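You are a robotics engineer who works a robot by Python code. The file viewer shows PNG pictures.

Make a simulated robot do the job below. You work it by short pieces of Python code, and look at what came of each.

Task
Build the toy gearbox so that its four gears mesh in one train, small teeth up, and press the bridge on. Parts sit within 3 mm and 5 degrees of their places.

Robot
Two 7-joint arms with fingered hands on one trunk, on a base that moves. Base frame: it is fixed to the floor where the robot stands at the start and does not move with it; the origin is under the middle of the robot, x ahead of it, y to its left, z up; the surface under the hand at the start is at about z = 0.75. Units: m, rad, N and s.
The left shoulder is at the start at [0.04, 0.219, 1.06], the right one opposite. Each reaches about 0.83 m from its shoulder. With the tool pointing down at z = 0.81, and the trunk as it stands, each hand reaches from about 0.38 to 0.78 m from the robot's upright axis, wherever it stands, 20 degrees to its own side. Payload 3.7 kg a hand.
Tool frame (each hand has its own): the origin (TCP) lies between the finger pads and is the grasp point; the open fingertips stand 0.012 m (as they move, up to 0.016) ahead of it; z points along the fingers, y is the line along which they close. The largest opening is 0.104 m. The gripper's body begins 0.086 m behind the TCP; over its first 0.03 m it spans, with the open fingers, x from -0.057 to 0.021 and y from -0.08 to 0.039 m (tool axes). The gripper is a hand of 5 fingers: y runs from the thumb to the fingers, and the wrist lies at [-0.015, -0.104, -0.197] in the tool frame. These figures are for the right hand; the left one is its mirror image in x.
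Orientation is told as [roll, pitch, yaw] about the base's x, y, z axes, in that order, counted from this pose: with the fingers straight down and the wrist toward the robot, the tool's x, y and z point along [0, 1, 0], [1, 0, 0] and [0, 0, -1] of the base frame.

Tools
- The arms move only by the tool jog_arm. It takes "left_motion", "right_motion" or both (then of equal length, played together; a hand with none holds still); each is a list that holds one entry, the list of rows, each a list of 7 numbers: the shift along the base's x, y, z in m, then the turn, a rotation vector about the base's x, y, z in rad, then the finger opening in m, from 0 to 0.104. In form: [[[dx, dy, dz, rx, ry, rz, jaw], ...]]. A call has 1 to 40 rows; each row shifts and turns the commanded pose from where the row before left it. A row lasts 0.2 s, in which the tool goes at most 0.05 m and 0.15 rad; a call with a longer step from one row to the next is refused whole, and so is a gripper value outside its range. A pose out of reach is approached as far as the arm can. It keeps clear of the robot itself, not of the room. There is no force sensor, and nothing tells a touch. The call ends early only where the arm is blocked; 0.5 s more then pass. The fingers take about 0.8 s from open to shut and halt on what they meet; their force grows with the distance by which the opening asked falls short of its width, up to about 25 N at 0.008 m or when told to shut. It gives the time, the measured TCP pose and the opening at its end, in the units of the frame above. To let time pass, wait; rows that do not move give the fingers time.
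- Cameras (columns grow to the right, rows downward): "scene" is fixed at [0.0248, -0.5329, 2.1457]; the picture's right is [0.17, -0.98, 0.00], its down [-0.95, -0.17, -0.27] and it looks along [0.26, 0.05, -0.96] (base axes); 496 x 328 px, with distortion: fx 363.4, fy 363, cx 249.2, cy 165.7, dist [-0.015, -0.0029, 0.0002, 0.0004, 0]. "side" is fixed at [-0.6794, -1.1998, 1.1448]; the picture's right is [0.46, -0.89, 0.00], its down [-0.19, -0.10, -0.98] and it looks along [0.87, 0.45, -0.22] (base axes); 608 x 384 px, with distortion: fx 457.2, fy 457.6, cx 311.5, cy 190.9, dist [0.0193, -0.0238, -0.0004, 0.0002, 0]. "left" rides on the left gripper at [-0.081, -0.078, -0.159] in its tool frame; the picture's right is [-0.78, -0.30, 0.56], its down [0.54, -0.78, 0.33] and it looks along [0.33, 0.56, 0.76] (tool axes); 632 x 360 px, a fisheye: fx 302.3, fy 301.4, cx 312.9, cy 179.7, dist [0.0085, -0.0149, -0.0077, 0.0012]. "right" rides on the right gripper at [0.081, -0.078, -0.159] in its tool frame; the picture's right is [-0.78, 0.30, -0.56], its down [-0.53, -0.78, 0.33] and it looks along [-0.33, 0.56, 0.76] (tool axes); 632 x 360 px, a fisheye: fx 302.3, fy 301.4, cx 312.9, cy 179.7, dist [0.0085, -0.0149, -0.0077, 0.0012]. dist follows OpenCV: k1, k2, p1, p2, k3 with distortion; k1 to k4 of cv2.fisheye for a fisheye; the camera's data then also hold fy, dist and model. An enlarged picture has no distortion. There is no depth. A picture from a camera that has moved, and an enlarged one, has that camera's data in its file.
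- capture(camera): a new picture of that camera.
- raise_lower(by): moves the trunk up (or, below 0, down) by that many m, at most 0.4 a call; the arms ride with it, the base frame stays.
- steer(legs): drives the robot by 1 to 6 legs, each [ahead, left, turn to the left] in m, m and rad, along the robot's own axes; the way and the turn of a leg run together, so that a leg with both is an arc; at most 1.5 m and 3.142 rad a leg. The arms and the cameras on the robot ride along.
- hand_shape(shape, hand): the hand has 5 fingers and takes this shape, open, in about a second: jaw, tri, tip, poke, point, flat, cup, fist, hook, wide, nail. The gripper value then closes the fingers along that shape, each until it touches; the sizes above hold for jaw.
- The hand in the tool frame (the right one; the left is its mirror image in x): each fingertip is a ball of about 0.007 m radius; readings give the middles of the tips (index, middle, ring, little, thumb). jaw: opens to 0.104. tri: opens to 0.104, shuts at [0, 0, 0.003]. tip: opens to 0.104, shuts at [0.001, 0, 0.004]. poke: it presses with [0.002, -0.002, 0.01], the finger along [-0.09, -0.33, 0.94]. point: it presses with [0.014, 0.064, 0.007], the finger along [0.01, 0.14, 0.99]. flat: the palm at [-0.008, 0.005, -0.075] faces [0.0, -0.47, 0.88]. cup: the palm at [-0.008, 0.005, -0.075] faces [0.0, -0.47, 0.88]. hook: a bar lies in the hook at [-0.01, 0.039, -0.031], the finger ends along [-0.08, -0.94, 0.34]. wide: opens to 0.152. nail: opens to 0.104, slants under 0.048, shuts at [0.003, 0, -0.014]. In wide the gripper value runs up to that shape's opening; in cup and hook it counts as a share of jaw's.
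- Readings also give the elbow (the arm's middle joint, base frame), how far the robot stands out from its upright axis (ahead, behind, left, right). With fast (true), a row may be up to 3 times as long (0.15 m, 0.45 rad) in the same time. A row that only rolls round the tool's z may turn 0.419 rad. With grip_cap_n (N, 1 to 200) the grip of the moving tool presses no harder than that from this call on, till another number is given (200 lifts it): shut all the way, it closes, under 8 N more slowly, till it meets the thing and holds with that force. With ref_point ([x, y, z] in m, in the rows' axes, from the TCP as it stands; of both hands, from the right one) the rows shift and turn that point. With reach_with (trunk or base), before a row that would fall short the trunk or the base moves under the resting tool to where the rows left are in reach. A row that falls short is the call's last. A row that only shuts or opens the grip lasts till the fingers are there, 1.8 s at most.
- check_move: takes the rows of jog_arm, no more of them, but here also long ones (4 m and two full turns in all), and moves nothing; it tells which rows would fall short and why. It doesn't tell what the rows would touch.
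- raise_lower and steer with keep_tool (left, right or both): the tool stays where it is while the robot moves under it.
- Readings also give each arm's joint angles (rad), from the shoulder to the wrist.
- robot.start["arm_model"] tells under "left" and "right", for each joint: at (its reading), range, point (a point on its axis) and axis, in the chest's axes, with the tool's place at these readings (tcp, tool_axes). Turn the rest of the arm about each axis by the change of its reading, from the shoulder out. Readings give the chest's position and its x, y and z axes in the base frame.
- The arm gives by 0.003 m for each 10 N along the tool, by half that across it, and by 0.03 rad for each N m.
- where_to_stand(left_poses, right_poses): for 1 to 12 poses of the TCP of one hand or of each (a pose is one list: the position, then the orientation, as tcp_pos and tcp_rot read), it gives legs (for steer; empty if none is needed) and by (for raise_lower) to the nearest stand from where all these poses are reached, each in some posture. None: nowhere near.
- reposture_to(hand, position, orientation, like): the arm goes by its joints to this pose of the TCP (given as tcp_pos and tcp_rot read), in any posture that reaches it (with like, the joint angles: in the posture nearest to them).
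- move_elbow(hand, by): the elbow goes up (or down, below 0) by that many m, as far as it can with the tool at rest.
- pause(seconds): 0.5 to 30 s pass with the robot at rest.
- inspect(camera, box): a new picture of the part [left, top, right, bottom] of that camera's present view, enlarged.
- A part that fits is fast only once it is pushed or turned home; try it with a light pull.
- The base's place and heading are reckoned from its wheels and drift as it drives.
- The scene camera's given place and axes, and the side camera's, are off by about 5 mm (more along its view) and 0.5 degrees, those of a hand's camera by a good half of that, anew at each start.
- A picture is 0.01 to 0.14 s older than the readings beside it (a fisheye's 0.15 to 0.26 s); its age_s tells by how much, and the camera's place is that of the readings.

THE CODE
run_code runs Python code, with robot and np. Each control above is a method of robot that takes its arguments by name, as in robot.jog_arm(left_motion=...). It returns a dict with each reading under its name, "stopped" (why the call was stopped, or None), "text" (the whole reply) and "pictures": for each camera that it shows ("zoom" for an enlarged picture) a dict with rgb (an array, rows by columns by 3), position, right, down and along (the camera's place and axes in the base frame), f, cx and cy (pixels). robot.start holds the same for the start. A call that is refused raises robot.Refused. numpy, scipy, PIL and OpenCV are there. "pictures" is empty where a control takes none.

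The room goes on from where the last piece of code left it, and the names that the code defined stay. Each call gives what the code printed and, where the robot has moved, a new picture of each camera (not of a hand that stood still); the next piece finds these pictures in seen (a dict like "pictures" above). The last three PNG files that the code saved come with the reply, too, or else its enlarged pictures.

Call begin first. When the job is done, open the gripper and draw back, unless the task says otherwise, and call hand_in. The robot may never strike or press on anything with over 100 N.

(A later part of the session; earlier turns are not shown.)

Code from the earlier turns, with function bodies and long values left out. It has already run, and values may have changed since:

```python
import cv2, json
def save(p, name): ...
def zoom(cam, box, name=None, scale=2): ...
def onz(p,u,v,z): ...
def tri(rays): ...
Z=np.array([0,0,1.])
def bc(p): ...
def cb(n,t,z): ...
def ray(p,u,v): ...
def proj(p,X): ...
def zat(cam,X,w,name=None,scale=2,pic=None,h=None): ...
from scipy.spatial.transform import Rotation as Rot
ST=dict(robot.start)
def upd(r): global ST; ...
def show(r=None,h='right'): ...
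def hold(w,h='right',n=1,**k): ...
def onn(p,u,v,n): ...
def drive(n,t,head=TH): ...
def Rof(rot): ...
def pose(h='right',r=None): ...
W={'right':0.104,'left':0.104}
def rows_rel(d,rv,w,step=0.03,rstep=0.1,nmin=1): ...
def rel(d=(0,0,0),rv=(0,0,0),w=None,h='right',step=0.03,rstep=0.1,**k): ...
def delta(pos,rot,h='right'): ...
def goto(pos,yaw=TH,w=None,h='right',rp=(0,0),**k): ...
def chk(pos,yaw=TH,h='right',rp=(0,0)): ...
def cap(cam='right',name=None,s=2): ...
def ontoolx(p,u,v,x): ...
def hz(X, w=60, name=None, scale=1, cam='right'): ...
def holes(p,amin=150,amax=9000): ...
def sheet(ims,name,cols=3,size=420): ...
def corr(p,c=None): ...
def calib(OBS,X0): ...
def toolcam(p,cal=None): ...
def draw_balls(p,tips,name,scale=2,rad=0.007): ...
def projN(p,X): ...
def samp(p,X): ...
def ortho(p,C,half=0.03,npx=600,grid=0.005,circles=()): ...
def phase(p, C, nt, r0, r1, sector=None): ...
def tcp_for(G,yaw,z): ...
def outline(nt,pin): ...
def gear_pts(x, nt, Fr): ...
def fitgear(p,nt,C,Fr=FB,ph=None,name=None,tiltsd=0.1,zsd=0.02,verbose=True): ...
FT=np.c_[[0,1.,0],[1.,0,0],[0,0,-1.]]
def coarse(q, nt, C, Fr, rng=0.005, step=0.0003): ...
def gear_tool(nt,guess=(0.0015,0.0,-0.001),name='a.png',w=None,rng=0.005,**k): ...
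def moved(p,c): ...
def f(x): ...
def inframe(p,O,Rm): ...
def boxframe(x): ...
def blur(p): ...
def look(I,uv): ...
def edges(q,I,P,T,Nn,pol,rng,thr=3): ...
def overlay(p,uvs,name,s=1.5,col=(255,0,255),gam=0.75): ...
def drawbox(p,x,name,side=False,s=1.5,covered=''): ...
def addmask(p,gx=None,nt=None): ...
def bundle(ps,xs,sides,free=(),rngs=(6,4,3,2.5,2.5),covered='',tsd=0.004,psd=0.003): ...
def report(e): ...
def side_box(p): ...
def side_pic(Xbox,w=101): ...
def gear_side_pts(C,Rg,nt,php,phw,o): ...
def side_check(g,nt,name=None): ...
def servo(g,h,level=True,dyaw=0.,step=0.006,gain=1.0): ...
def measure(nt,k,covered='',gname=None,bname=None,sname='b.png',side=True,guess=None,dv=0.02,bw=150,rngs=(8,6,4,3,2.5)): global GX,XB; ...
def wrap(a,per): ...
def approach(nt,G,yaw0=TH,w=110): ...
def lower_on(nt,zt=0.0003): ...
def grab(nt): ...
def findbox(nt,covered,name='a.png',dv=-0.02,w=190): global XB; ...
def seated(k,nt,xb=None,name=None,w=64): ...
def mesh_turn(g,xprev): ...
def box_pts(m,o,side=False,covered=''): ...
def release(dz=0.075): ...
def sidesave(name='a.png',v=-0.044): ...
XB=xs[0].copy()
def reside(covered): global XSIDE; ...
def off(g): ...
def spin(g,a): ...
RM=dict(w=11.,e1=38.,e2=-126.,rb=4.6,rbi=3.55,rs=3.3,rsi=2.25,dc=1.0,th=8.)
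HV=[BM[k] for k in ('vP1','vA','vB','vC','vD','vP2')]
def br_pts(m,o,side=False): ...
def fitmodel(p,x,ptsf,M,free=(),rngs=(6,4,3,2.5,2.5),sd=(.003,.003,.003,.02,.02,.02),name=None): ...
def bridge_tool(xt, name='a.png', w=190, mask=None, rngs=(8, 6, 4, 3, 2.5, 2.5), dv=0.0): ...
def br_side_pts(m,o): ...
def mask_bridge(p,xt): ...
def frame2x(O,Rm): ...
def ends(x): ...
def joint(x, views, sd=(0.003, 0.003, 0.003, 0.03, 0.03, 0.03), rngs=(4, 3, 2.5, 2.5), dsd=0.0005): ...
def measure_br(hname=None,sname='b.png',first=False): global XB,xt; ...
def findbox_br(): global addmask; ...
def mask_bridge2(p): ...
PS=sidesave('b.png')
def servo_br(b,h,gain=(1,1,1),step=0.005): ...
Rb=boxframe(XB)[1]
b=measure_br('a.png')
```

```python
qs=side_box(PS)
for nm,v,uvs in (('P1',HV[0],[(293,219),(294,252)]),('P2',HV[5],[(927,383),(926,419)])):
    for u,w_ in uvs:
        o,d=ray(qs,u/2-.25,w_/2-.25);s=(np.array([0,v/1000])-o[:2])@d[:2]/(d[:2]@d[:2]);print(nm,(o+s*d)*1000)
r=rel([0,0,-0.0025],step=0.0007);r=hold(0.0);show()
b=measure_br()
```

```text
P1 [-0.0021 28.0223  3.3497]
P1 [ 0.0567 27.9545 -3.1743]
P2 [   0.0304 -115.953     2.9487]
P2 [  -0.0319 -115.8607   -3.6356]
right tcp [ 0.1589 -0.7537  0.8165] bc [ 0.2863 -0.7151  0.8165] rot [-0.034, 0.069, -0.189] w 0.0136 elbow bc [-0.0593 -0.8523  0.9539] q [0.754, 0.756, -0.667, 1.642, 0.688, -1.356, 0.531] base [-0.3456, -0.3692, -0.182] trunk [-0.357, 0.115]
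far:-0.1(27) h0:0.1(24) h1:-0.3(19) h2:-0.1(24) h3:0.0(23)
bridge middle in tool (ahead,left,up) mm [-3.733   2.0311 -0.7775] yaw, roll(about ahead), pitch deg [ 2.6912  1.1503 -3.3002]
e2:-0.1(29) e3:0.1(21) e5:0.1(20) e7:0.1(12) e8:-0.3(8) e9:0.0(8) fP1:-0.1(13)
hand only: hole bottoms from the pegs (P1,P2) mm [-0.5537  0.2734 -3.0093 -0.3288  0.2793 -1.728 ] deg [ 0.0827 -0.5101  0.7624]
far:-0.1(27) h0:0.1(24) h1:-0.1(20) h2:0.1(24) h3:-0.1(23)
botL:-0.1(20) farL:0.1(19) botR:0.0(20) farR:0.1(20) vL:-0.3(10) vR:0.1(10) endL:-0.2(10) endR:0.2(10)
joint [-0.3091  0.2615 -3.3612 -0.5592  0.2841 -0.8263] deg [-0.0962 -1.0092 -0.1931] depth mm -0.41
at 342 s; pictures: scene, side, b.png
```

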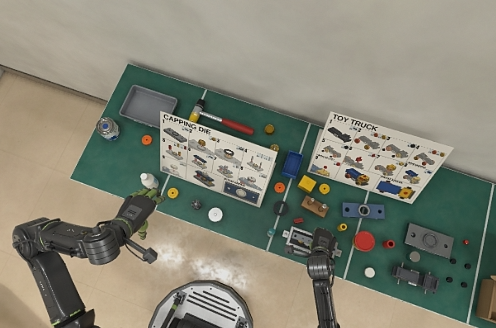

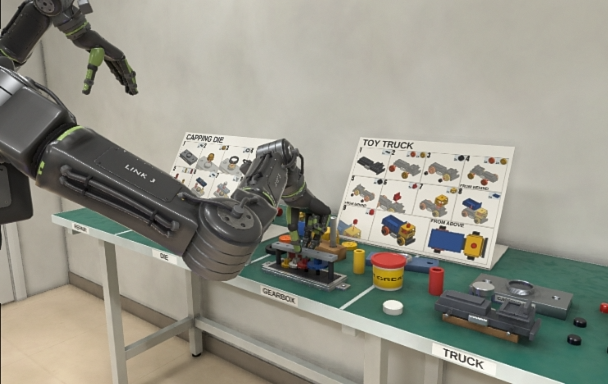

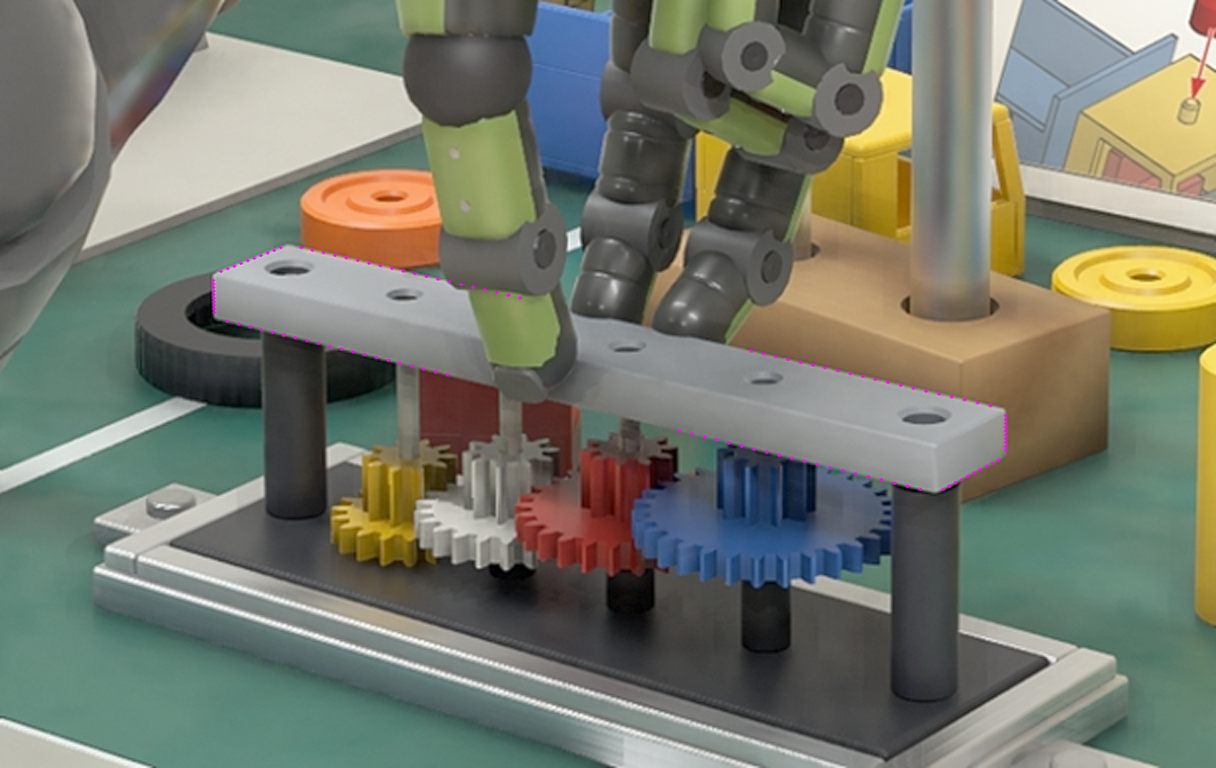

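```python
r=rel([0,0,-0.0015],step=0.0007);r=hold(0.0)
b=measure_br(sname=None)
r=rel(w=0.034);r=hold(0.034,n=2);r=rel([0,0,0.05],step=0.008);r=hold(0.034);show()
XR=b['x'].copy()
def side_br(name='b.png'):
    global XR
    ps=side_pic(np.array([0,-0.044,-0.015]));qs=side_box(ps);x=XR.copy();x[:2]=0;x[3]=0
    y=joint(x,[(qs,br_side_pts,False)],sd=(.0002,.0002,.003,.002,.02,.02),rngs=(6,4,3,2.5,2.5));XR=y[:6]
    print('side: hole bottoms',ends(XR).ravel(),'deg',np.degrees(XR[3:]))
    if name: overlay(ps,projN(inframe(qs,*boxframe(XR)),br_side_pts(RM,None)[0]),name,2)
    return ps
side_br();
```

```text
far:0.1(25) h0:0.1(24) h1:-0.0(22) h2:0.1(24) h3:-0.1(22)
bridge middle in tool (ahead,left,up) mm [-3.6612  1.8644 -0.6423] yaw, roll(about ahead), pitch deg [ 2.486   1.2249 -3.3366]
e2:-0.1(29) e3:0.1(22) e5:0.3(20) e7:-0.1(12) e8:-0.3(8) e9:-0.0(8) fP1:-0.1(13)
hand only: hole bottoms from the pegs (P1,P2) mm [-0.0044 -0.1019 -3.9728 -0.3048 -0.0973 -2.858 ] deg [-0.1252 -0.4438  0.7299]
far:-0.1(25) h0:0.1(24) h1:-0.1(22) h2:0.1(24) h3:0.0(22)
botL:-0.1(20) farL:0.1(17) botR:-0.1(20) farR:0.1(20) vL:-0.3(10) vR:0.1(10) endL:-0.1(10) endR:0.3(10)
joint [-0.2634  0.0638 -3.3839 -0.4611  0.066  -2.6125] deg [-0.0844 -0.3072  1.0652] depth mm -0.32
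right tcp [ 0.158  -0.753   0.8663] bc [ 0.2853 -0.7146  0.8663] rot [-0.034, 0.069, -0.189] w 0.0334 elbow bc [-0.048  -0.8559  0.9721] q [0.834, 0.763, -0.639, 1.681, 0.738, -1.47, 0.524] base [-0.3456, -0.3692, -0.182] trunk [-0.357, 0.115]
botL:-0.1(20) farL:-0.1(20) botR:-0.1(20) farR:-0.1(20) vL:-0.1(10) vR:0.2(10) endL:-0.1(10) endR:0.1(10)
side: hole bottoms [-0.0889  0.1918 -3.5466 -0.1978  0.1918 -3.4846] deg [-0.0433 -0.0247 -0.2312]
at 347 s; pictures: scene, right, side, b.png
```

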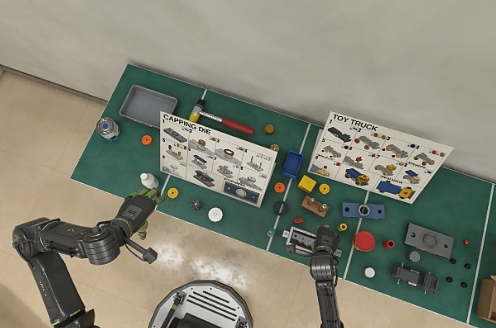

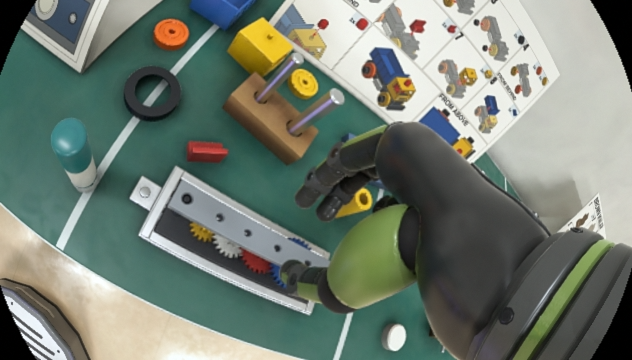

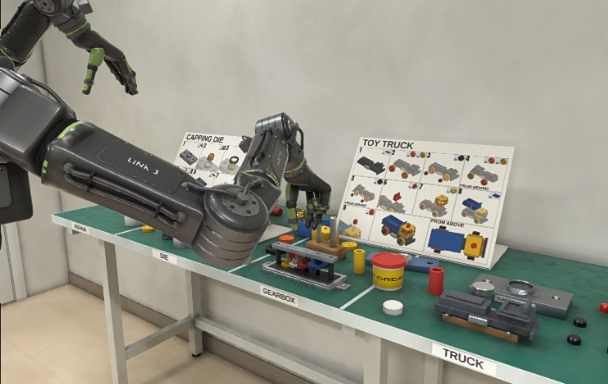

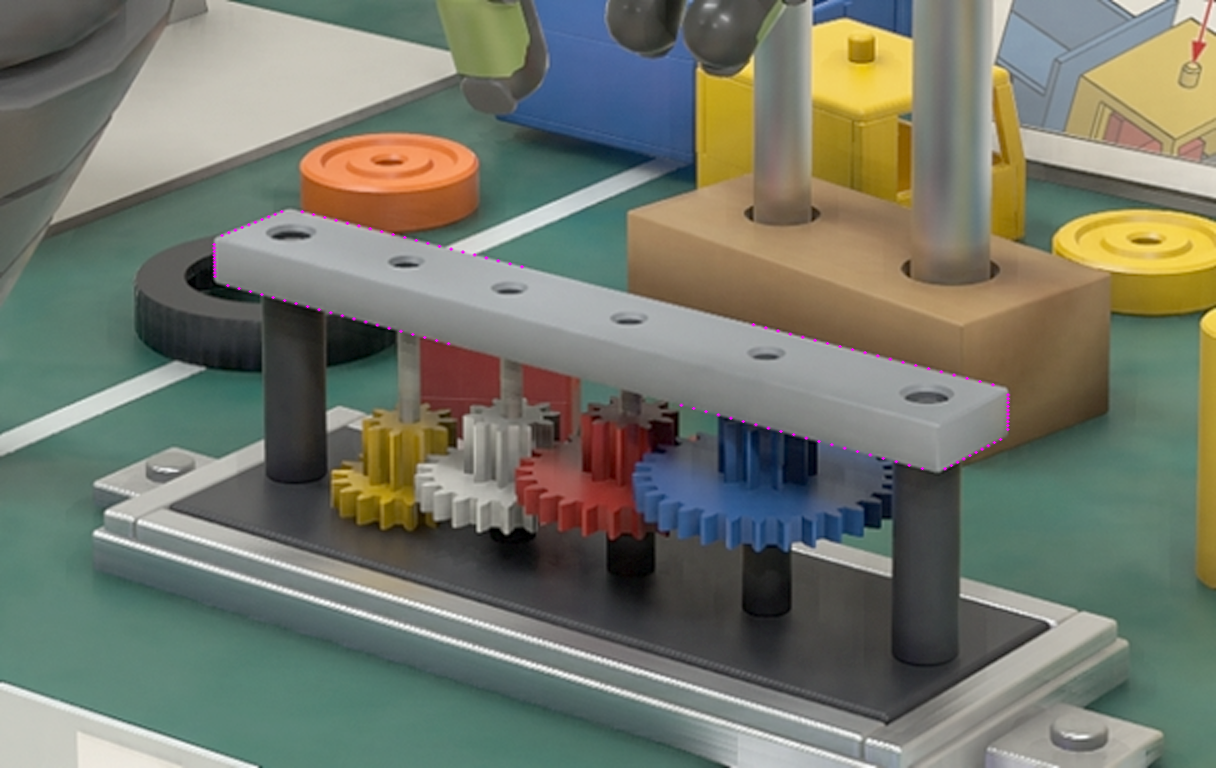

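```python
r=rel([0,0,0.03],step=0.015)
O,Rm=boxframe(XB)
r=goto(pose()[0],XB[3])
r=upd(robot.hand_shape(shape='poke',hand='right'));print(r['right_fingertips'],r['right_grip_width'])
W['right']=float(min(max(r['right_grip_width'],0),0.104))
print(r['text'][:900])
```

```text
[[0.0019, 0.006, 0.0049], [-0.0092, -0.0043, -0.041], [-0.0251, -0.007, -0.0509], [-0.0389, -0.0087, -0.0558], [0.0107, 0.0019, -0.0386]] 0.0
time_s: 350.5
left_tcp_pos: [0.1058, -0.2518, 1.1467]
left_tcp_rot: [-0.001, 0.003, -0.178]
left_grip_width: 0.1036
left_shape: jaw
left_fingertips: [[-0.0062, 0.0576, 0.0031], [0.011, 0.059, 0.0041], [0.0274, 0.0604, -0.0004], [0.0422, 0.0572, -0.0186], [0.0002, -0.0594, 0.0025]]
left_joint angles: [1.817, 0.859, -1.016, 2.037, 1.442, -1.901, 1.084]
left_elbow: [-0.0189, 0.0244, 1.1832]
right_tcp_pos: [0.1588, -0.7534, 0.8957]
right_tcp_rot: [-0.003, 0.007, -0.144]
right_grip_width: 0.0
right_shape: poke
right_fingertips: [[0.0019, 0.006, 0.0049], [-0.0092, -0.0043, -0.041], [-0.0251, -0.007, -0.0509], [-0.0389, -0.0087, -0.0558], [0.0107, 0.0019, -0.0386]]
right_joint angles: [0.84, 0.799, -0.586, 1.733, 0.789, -1.449, 0.494]
right_elbow: [-0.2019, -0.8421, 0.9788]
trunk travel left (down, up): [-0.357, 0.115]
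robot x, y, heading: [-0.3456, -0.3692, -0.182]
stands out: [0.606, 0.37, 0.
at 350 s; pictures: scene, right, side
```

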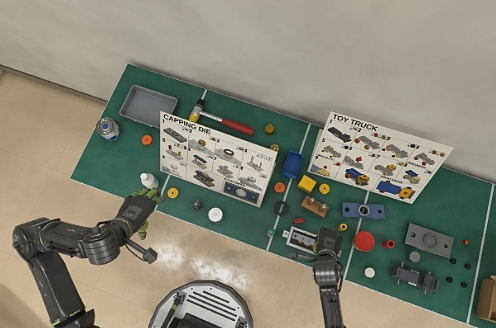

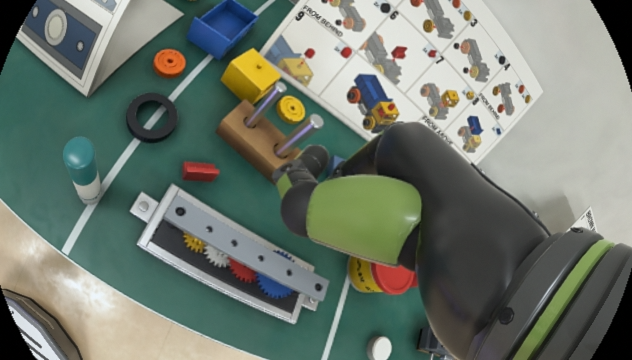

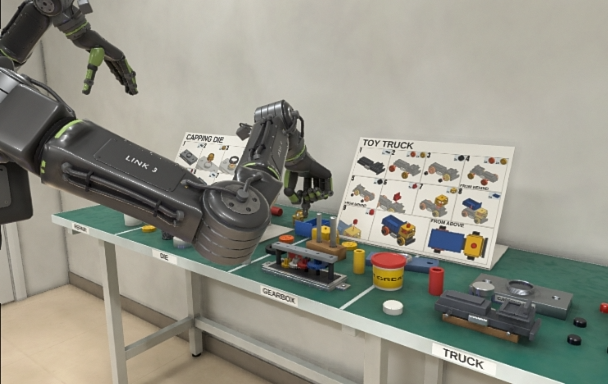

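```python
def over(v,z):
    O,Rm=boxframe(XB);t=O+Rm@np.array([0,v,0])-Rof([0,0,XB[3]])@np.array([0.002,0.007,0]);t[2]=z;return t
r=goto(over(0.021,0.87),XB[3],step=0.015);r=goto(over(0.021,0.833),XB[3],step=0.008);r=hold(W['right']);show()
def tip_in_box():
    global XB
    O,Rm=boxframe(XB);pb=hz(O+Rm@np.array([-0.005,0.03,-0.03]),150)
    q=inframe(pb,O,Rm);m=np.zeros(pb['rgb'].shape[:2],np.uint8)
    c=np.array([(u,v,z) for u in (-12,12) for v in (39,-127) for z in (6,-4)])/1000
    cv2.fillConvexPoly(m,cv2.convexHull(np.round(projN(q,c)).astype(np.int32)),1);pb['mask']=m>0
    xs,_,E=bundle([pb],[XB],[0],rngs=(8,6,4,3,2.5),covered='ABCD');report(E[0])
    qb=inframe(pb,*boxframe(xs[0]));qt=toolcam(pb)
    Rbt=np.c_[qb['right'],qb['down'],qb['along']]@np.c_[qt['right'],qt['down'],qt['along']].T;tb=qb['position']-Rbt@qt['position']
    c=tb+Rbt@np.array(ST['right_fingertips'][0]);print('tip ball in box mm',c*1000);return c
c=tip_in_box();side_br();
```

```text
right tcp [ 0.1584 -0.6889  0.8328] bc [ 0.2746 -0.6513  0.8328] rot [0.001, 0.0, -0.136] w 0.0 elbow bc [-0.0563 -0.8394  0.946 ] q [0.74, 0.703, -0.696, 1.791, 0.616, -1.386, 0.641] base [-0.3456, -0.3692, -0.182] trunk [-0.357, 0.115]
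e2:-0.0(21) e3:0.3(4) e5:0.5(20) e7:0.1(12) e8:-0.3(8) e9:-0.1(8) P1:-0.5(14) fP1:0.1(14)
tip ball in box mm [-6.0403 20.9111 20.1203]
botL:-0.1(20) farL:-0.1(20) botR:0.1(20) farR:0.1(20) vL:0.0(10) vR:0.3(10) endL:-0.1(10) endR:0.1(10)
side: hole bottoms [-0.0801  0.1997 -3.539  -0.189   0.1997 -3.4733] deg [-0.0432 -0.0261 -0.292 ]
at 354 s; pictures: scene, right, side, b.png
```

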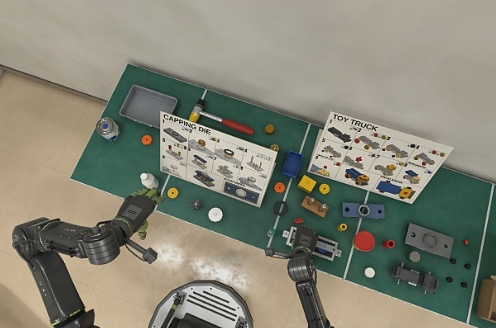

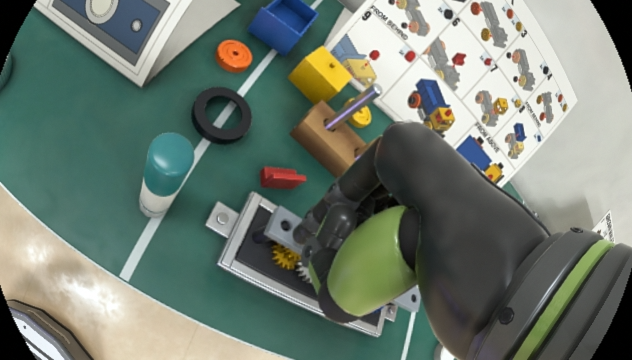

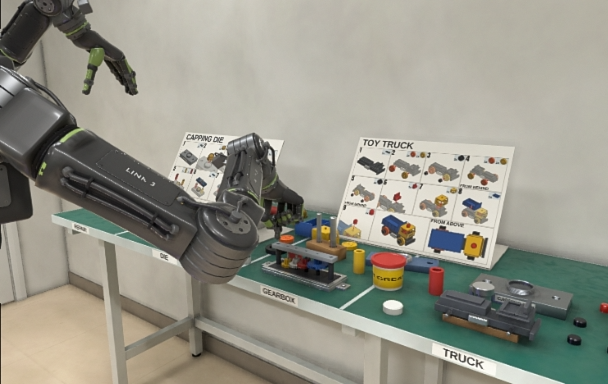

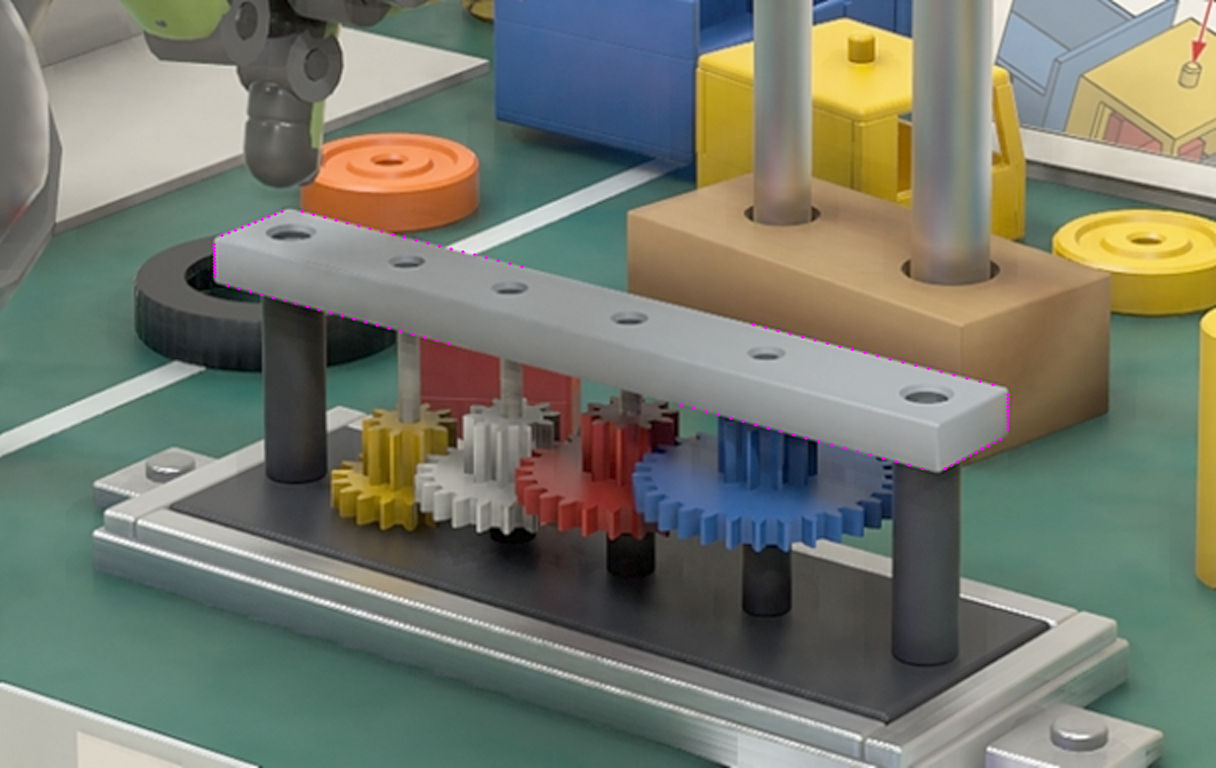

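```python
print(ST['right_fingertips'][0])
ps=side_pic(np.array([0,-0.044,-0.015]));qs=side_box(ps);o,d=ray(qs,281/2,152/2);print('side ray at v=21:',(o+d*(0.021-o[1])/d[1])*1000)
Rb=boxframe(XB)[1]
r=rel(Rb@np.array([0.006,0.0005,0]));r=hold(0.0);c=tip_in_box()
z0=ST['right_tcp_pos'][2];cmd=0
for dz in (0.007,0.003,0.003,0.003):
    r=rel([0,0,-dz],step=0.001);r=hold(0.0);cmd+=dz
    print('commanded %.1f measured %.1f'%(cmd*1000,(z0-r['right_tcp_pos'][2])*1000),r['right_fingertips'][0],r['right_tcp_rot'])
c=tip_in_box();side_br();
```

```text
[0.0027, 0.0002, 0.0033]
side ray at v=21: [-10.785   21.      25.2435]
e2:-0.1(23) e3:0.4(4) e5:0.5(20) e7:0.3(12) e8:-0.3(8) e9:0.1(8) P1:-0.5(16) fP1:0.1(14)
tip ball in box mm [ 0.0597 21.7243 20.2835]
commanded 7.0 measured 7.8 [0.0027, 0.0002, 0.0033] [0.001, -0.001, -0.134]
commanded 10.0 measured 12.0 [0.0027, 0.0002, 0.0033] [0.001, -0.001, -0.136]
commanded 13.0 measured 11.4 [0.0031, 0.0004, 0.0028] [0.002, -0.005, -0.136]
commanded 16.0 measured 12.4 [0.0023, 0.0002, 0.0038] [0.002, -0.008, -0.136]
e2:0.1(20) e3:0.3(4) e5:0.3(20) e7:0.4(12) e8:-0.1(8) e9:-0.4(8) P1:-0.7(14) fP1:0.1(14)
tip ball in box mm [ 1.0066 21.0287  8.007 ]
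botL:-0.1(20) farL:-0.1(15) botR:-0.1(20) farR:0.1(20) vL:-0.0(10) vR:-0.1(10) endL:-0.1(9) endR:0.1(10)
side: hole bottoms [-0.0022  0.0652 -3.3612 -0.0619  0.0655 -3.0346] deg [-0.0231 -0.13   -0.3019]
at 361 s; pictures: scene, right, side, b.png
```

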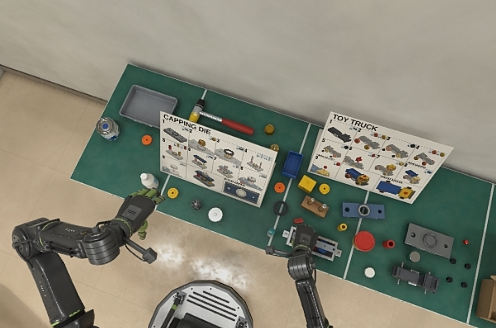

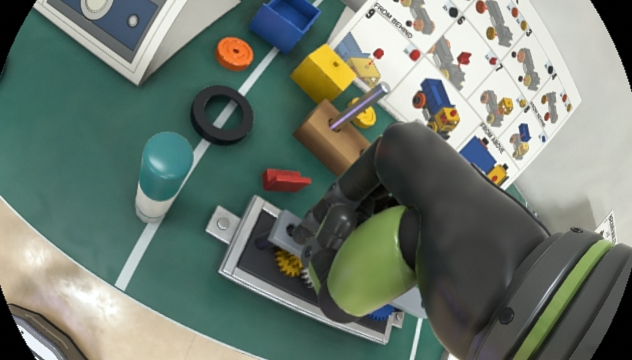

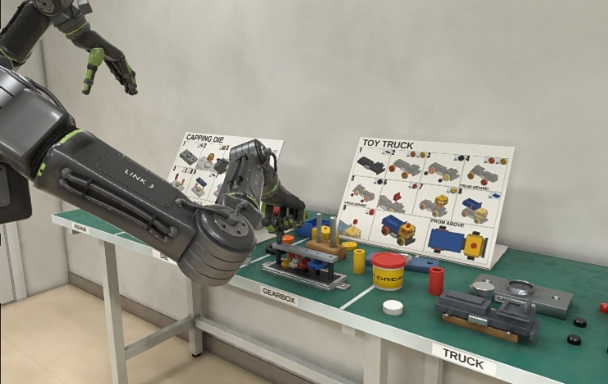

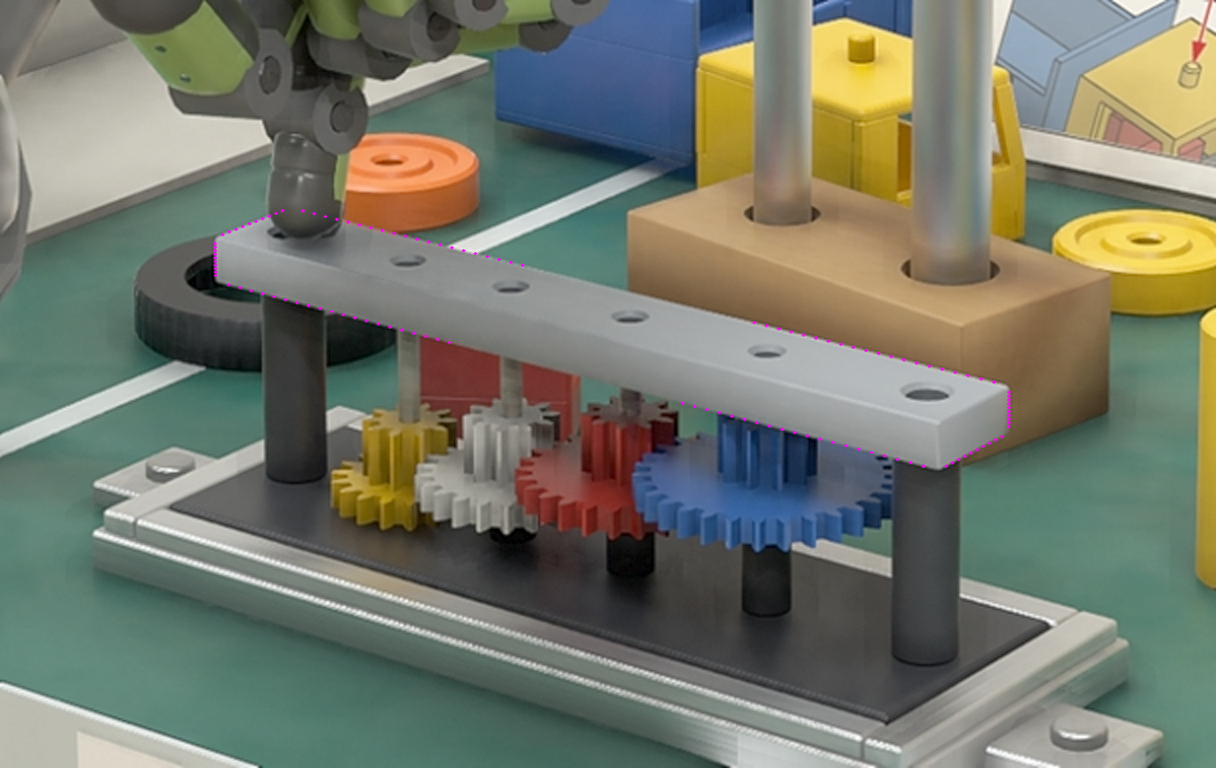

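```python
for dz in (0.002,0.002):
    r=rel([0,0,-dz],step=0.001);r=hold(0.0);cmd+=dz
    print('commanded %.1f measured %.1f'%(cmd*1000,(z0-r['right_tcp_pos'][2])*1000),r['right_fingertips'][0],r['right_tcp_rot'])
side_br(None)
r=rel([0,0,cmd+0.008],step=0.004);r=hold(0.0);side_br(None)
r=rel(Rb@np.array([0,-0.1305,0]),step=0.02);r=rel([0,0,-0.008],step=0.004);r=hold(0.0);show()
side_br('b.png');hz(pose()[0]-Z*0.01,150,'a.png');
```

```text
commanded 18.0 measured 12.5 [0.0019, -0.0001, 0.0026] [0.004, -0.008, -0.134]
commanded 20.0 measured 12.4 [0.0014, -0.0004, 0.0022] [0.004, -0.012, -0.134]
botL:-0.1(20) farL:-0.1(15) botR:-0.0(20) farR:0.1(20) vL:0.3(10) vR:0.0(10) endL:-0.1(9) endR:0.3(10)
side: hole bottoms [ 0.0589  0.019  -3.3502 -0.1157  0.0197 -2.931 ] deg [-0.0689 -0.1669 -0.2055]
botL:-0.0(20) farL:-0.1(19) botR:-0.1(20) farR:0.1(20) vL:0.4(10) vR:0.1(10) endL:0.1(10) endR:0.3(10)
side: hole bottoms [ 0.2133 -0.0592 -3.0203 -0.1198 -0.0589 -3.0326] deg [-0.1326  0.0049 -0.2699]
right tcp [ 0.1453 -0.8192  0.8335] bc [ 0.2841 -0.782   0.8335] rot [0.001, -0.004, -0.137] w 0.0 elbow bc [-0.0962 -0.888   0.9695] q [0.677, 0.909, -0.552, 1.618, 0.853, -1.194, 0.353] base [-0.3456, -0.3692, -0.182] trunk [-0.357, 0.115]
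botL:0.1(20) farL:-0.1(20) botR:-0.1(20) farR:0.1(20) vL:0.4(10) vR:0.1(10) endL:0.1(10) endR:0.3(10)
side: hole bottoms [ 0.2133 -0.057  -3.0083 -0.1099 -0.0566 -3.0563] deg [-0.1287  0.0191 -0.2974]
at 369 s; pictures: scene, right, side, b.png, a.png
```

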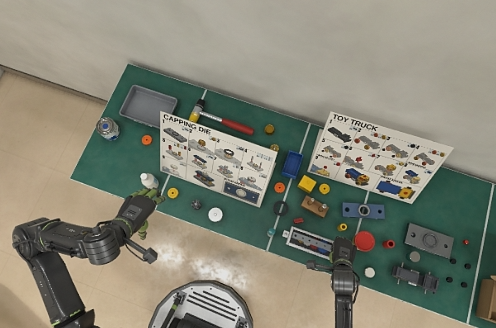

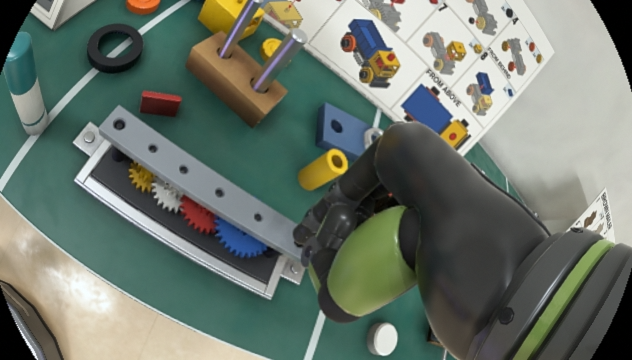

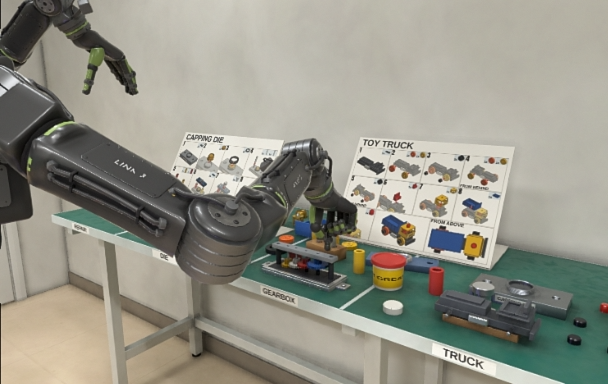

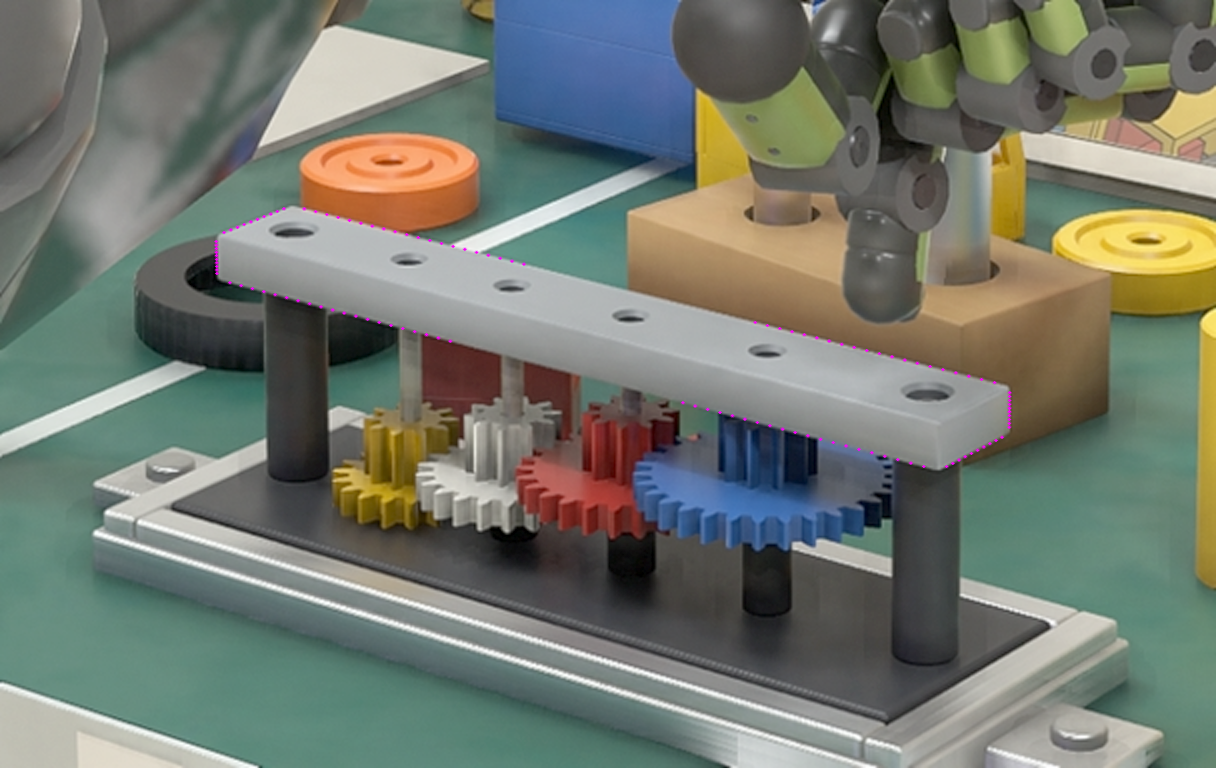

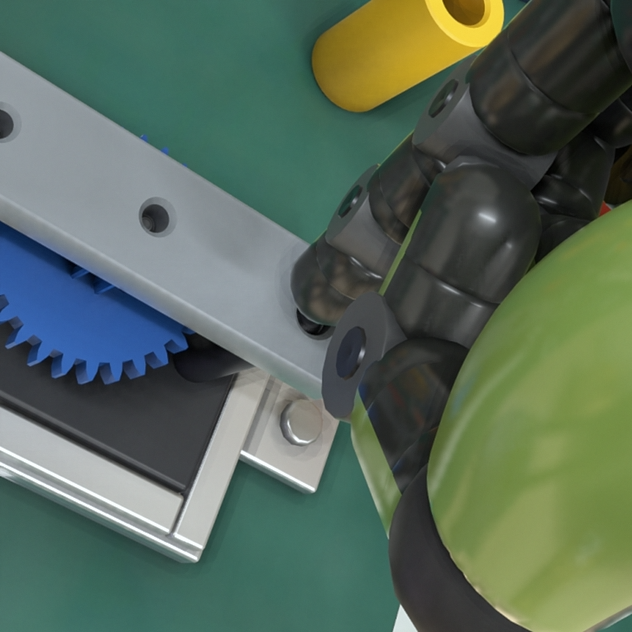

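```python
r=rel(Rb@np.array([0.002,-0.001,0]));r=hold(0.0)
z0=ST['right_tcp_pos'][2];cmd=0
for dz in (0.009,0.004,0.003,0.002,0.002):
    r=rel([0,0,-dz],step=0.001);r=hold(0.0);cmd+=dz
    print('commanded %.1f measured %.1f'%(cmd*1000,(z0-r['right_tcp_pos'][2])*1000),r['right_fingertips'][0],r['right_tcp_rot'])
side_br('a.png')
r=rel([0,0,0.02],step=0.004);r=rel([0,0,0.05],step=0.015);r=hold(0.0);show();side_br('b.png');
```

```text
commanded 9.0 measured 9.1 [0.0014, -0.0004, 0.0022] [0.001, -0.004, -0.137]
commanded 13.0 measured 11.1 [0.0014, -0.0004, 0.0022] [0.001, -0.004, -0.137]
commanded 16.0 measured 9.8 [0.0018, -0.0006, 0.0024] [0.004, -0.009, -0.136]
commanded 18.0 measured 10.7 [0.0025, -0.0008, 0.0031] [0.002, -0.012, -0.137]
commanded 20.0 measured 11.2 [0.0031, -0.0009, 0.0011] [0.002, -0.012, -0.137]
botL:0.1(20) farL:-0.1(19) botR:-0.1(20) farR:0.1(15) vL:0.5(10) vR:0.1(10) endL:0.1(10) endR:0.2(10)
side: hole bottoms [ 0.2007 -0.0167 -2.8889 -0.1329 -0.0159 -3.2586] deg [-0.1336  0.1472 -0.2982]
right tcp [ 0.1484 -0.8193  0.8841] bc [ 0.2872 -0.7815  0.8841] rot [0.0, -0.002, -0.138] w 0.0 elbow bc [-0.0827 -0.8934  0.9841] q [0.777, 0.916, -0.531, 1.641, 0.899, -1.312, 0.344] base [-0.3456, -0.3692, -0.182] trunk [-0.357, 0.115]
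botL:0.1(20) farL:-0.1(20) botR:-0.1(20) farR:0.1(20) vL:0.2(10) vR:-0.2(10) endL:0.1(10) endR:0.1(10)
side: hole bottoms [ 0.199  -0.163  -2.9773  0.1524 -0.163  -2.9122] deg [-0.0184 -0.0259 -0.3182]
at 380 s; pictures: scene, right, side, a.png, b.png
```

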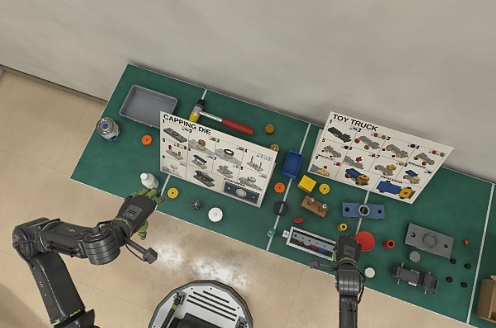

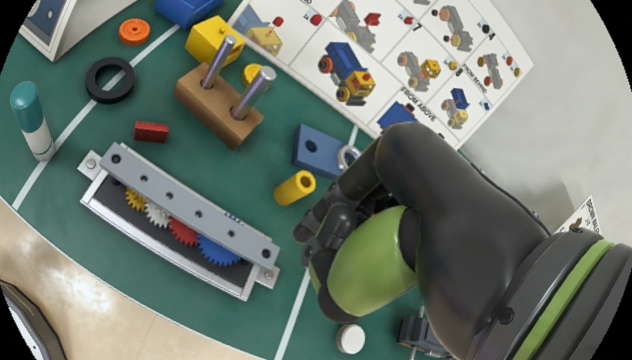

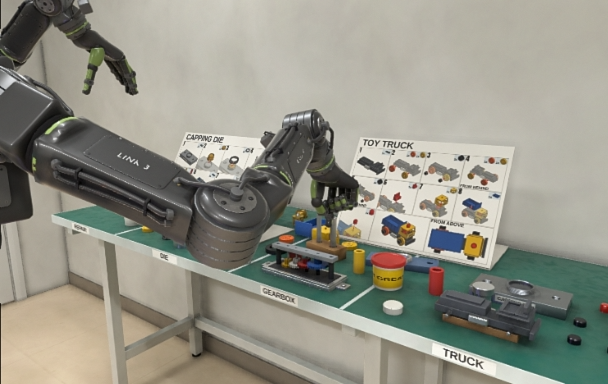

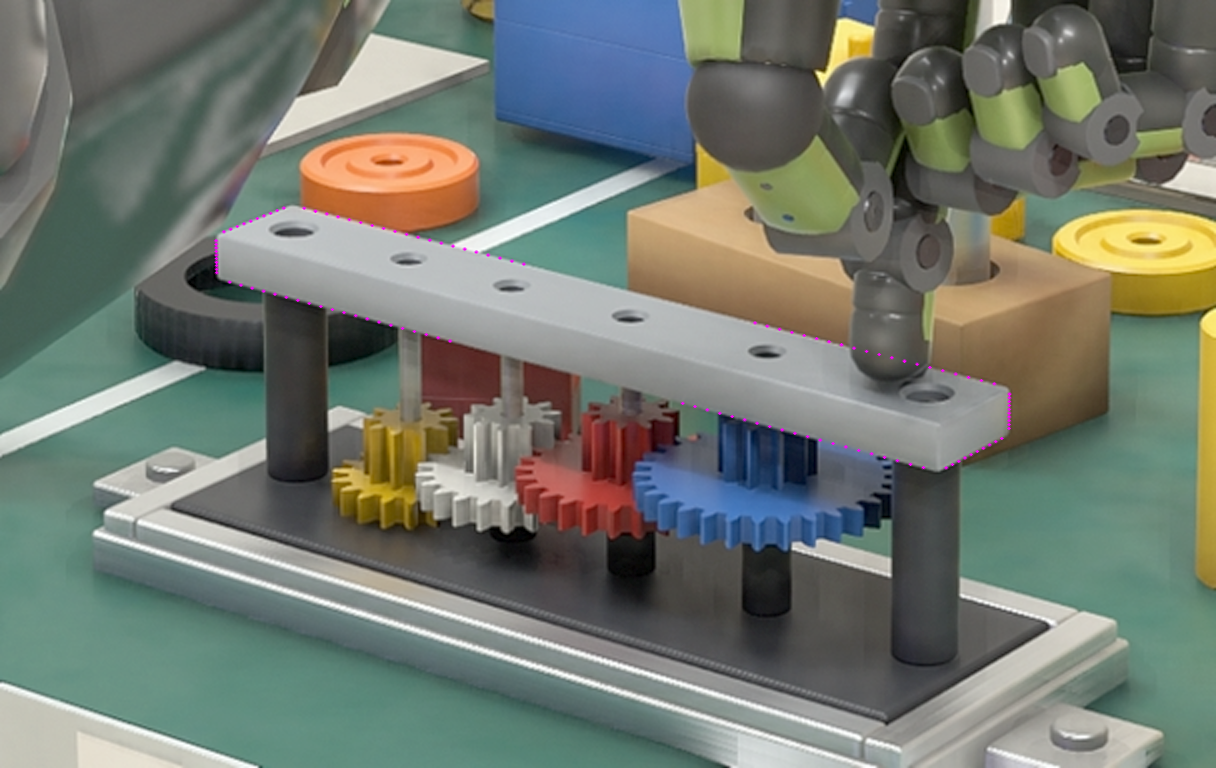

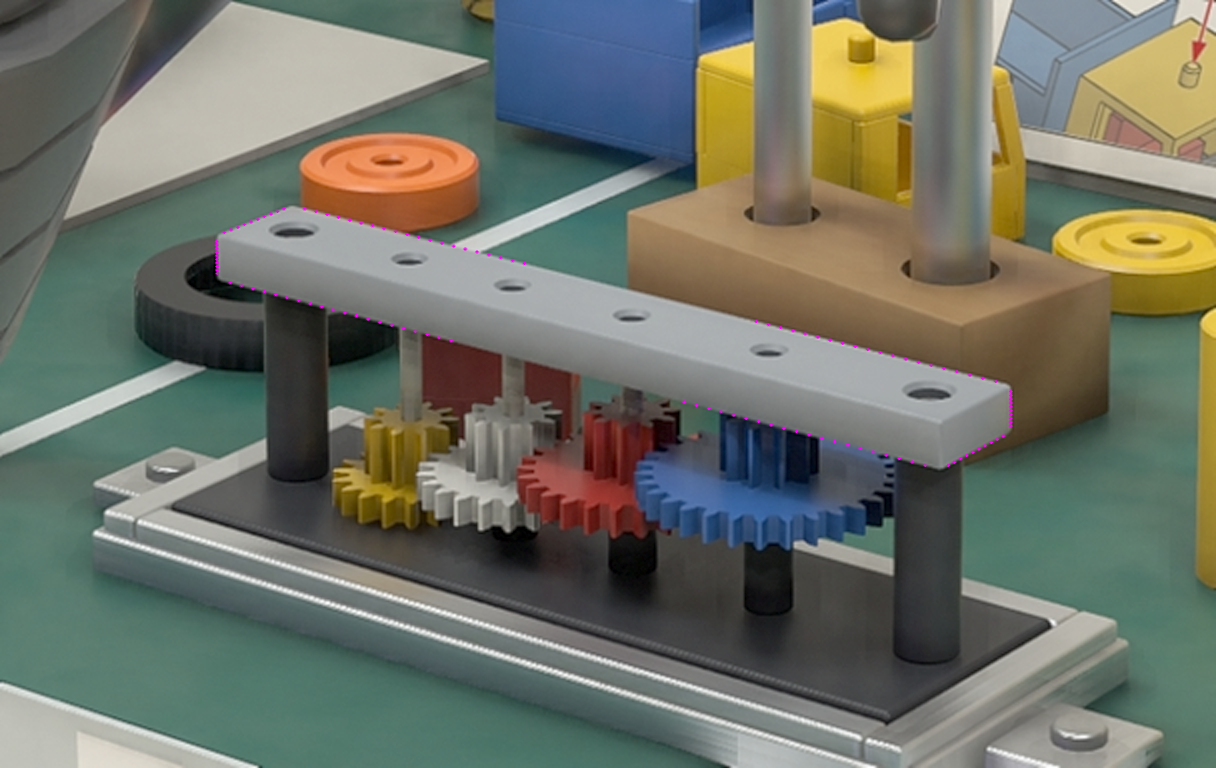

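```python
r=rel([0,0,0.02],step=0.01)
r=upd(robot.hand_shape(shape='tri',hand='right'));r=rel(w=0.036);r=hold(0.036,n=2)
O,Rm=boxframe(XB);tgt=O+Rm@np.array([0.003,-0.044-0.0017,0.006])
r=goto(tgt+Z*0.06,XB[3],step=0.015);r=goto(tgt+Z*0.022,XB[3],step=0.01);r=hold(0.036);show()
tp,tR=pose();F=tR@FT;xt=np.r_[F.T@(O+Rm@np.array([0,0,0.006])-tp),0,0,0]
xt,pt=bridge_tool(xt,w=200,dv=-0.01,name=None,rngs=(14,10,6,4,3,2.5))
Ot,Rt=boxframe(xt);d=Ot+Rt@np.array([0,-0.044,0])-np.array([-0.003,0.0017,0.001]);print(d)
r=rel(F@[d[0],d[1],0],Z*xt[3]);r=rel([0,0,d[2]],step=0.004);r=hold(0.036);show()
side_br('a.png');
```

```text
right tcp [ 0.1598 -0.7527  0.8378] bc [ 0.287  -0.714   0.8378] rot [0.003, 0.003, -0.136] w 0.0363 elbow bc [-0.0684 -0.8642  0.9615] q [0.733, 0.803, -0.63, 1.696, 0.735, -1.293, 0.501] base [-0.3456, -0.3692, -0.182] trunk [-0.357, 0.115]
far:0.1(35) h0:0.1(24) h1:-0.1(24) h2:0.1(24) h3:0.1(17)
bridge middle in tool (ahead,left,up) mm [ -3.7224   1.5524 -22.4639] yaw, roll(about ahead), pitch deg [-0.35   -0.1962  0.0146]
[-0.0007 -0.0001 -0.0235]
right tcp [ 0.1597 -0.7548  0.8129] bc [ 0.2872 -0.716   0.8129] rot [0.003, 0.001, -0.145] w 0.0363 elbow bc [-0.0749 -0.8632  0.952 ] q [0.691, 0.792, -0.639, 1.674, 0.702, -1.243, 0.51] base [-0.3456, -0.3692, -0.182] trunk [-0.357, 0.115]
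botL:-0.1(20) farL:-0.1(14) botR:-0.1(20) farR:0.1(20) vL:0.3(10) vR:-0.2(10) endL:0.1(10) endR:0.1(10)
side: hole bottoms [ 0.1928 -0.1559 -2.9676  0.1297 -0.1559 -2.9044] deg [-0.025  -0.0252 -0.2782]
at 390 s; pictures: scene, right, side, a.png
```

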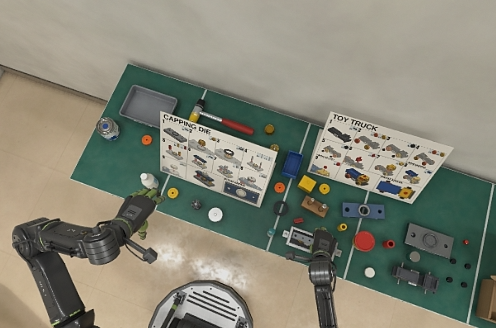

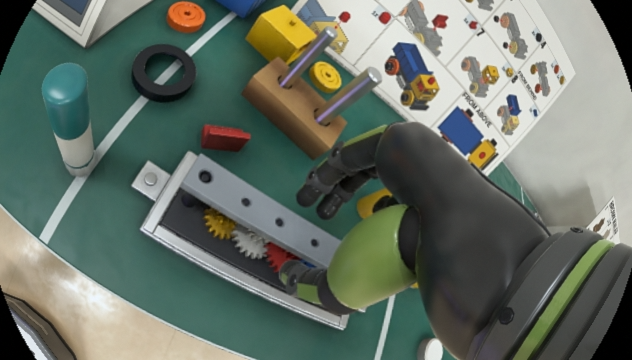

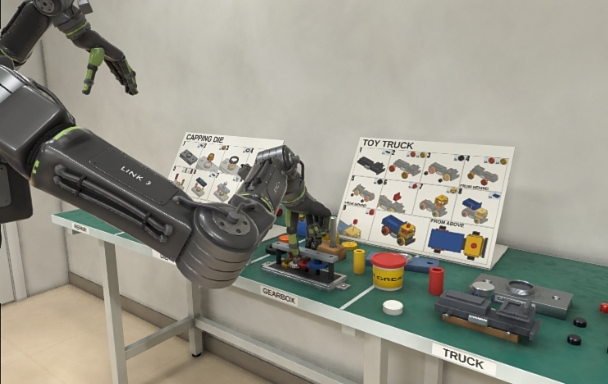

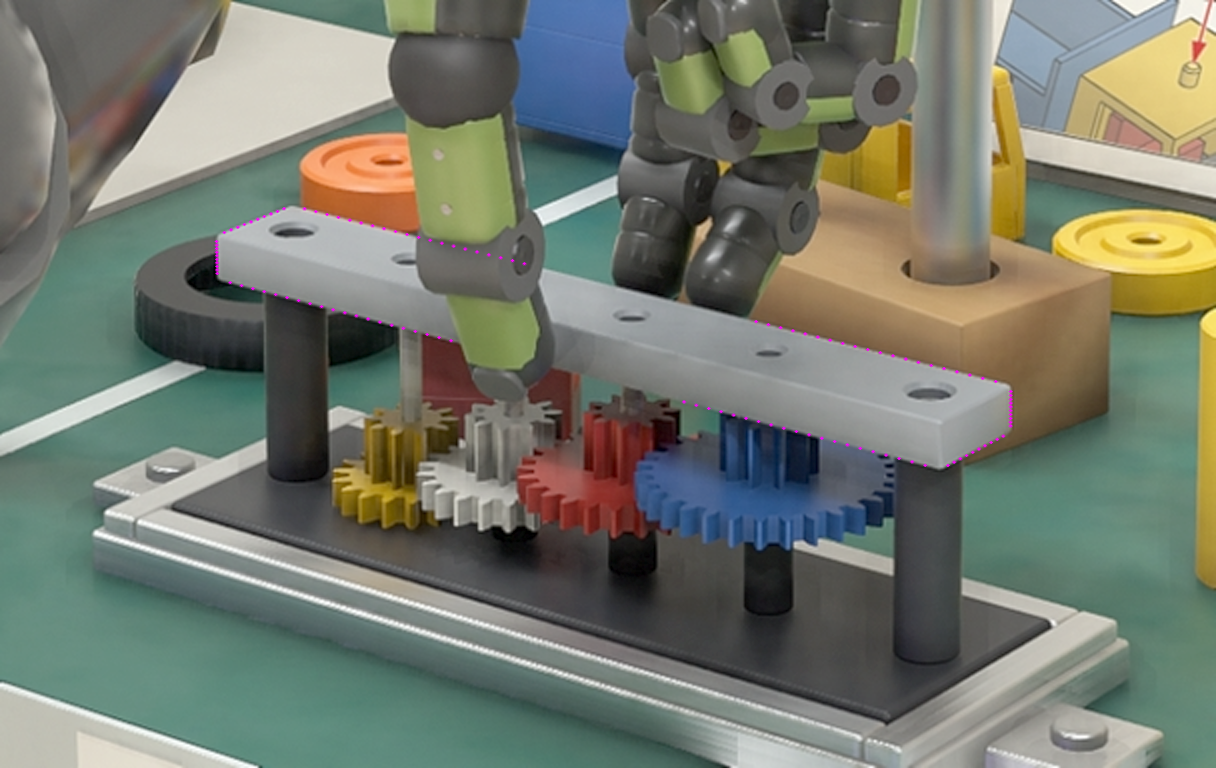

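```python
show()
side_br('a.png')
```

```text
right tcp [ 0.1597 -0.7548  0.8129] bc [ 0.2872 -0.716   0.8129] rot [0.003, 0.001, -0.145] w 0.0363 elbow bc [-0.0749 -0.8632  0.952 ] q [0.691, 0.792, -0.639, 1.674, 0.702, -1.243, 0.51] base [-0.3456, -0.3692, -0.182] trunk [-0.357, 0.115]
botL:-0.1(20) farL:-0.1(14) botR:-0.1(20) farR:0.1(20) vL:0.3(10) vR:-0.1(10) endL:0.1(10) endR:0.2(10)
side: hole bottoms [ 0.1976 -0.1554 -2.9715  0.1257 -0.1553 -2.9014] deg [-0.0285 -0.0279 -0.2937]
at 390 s; pictures: a.png
```

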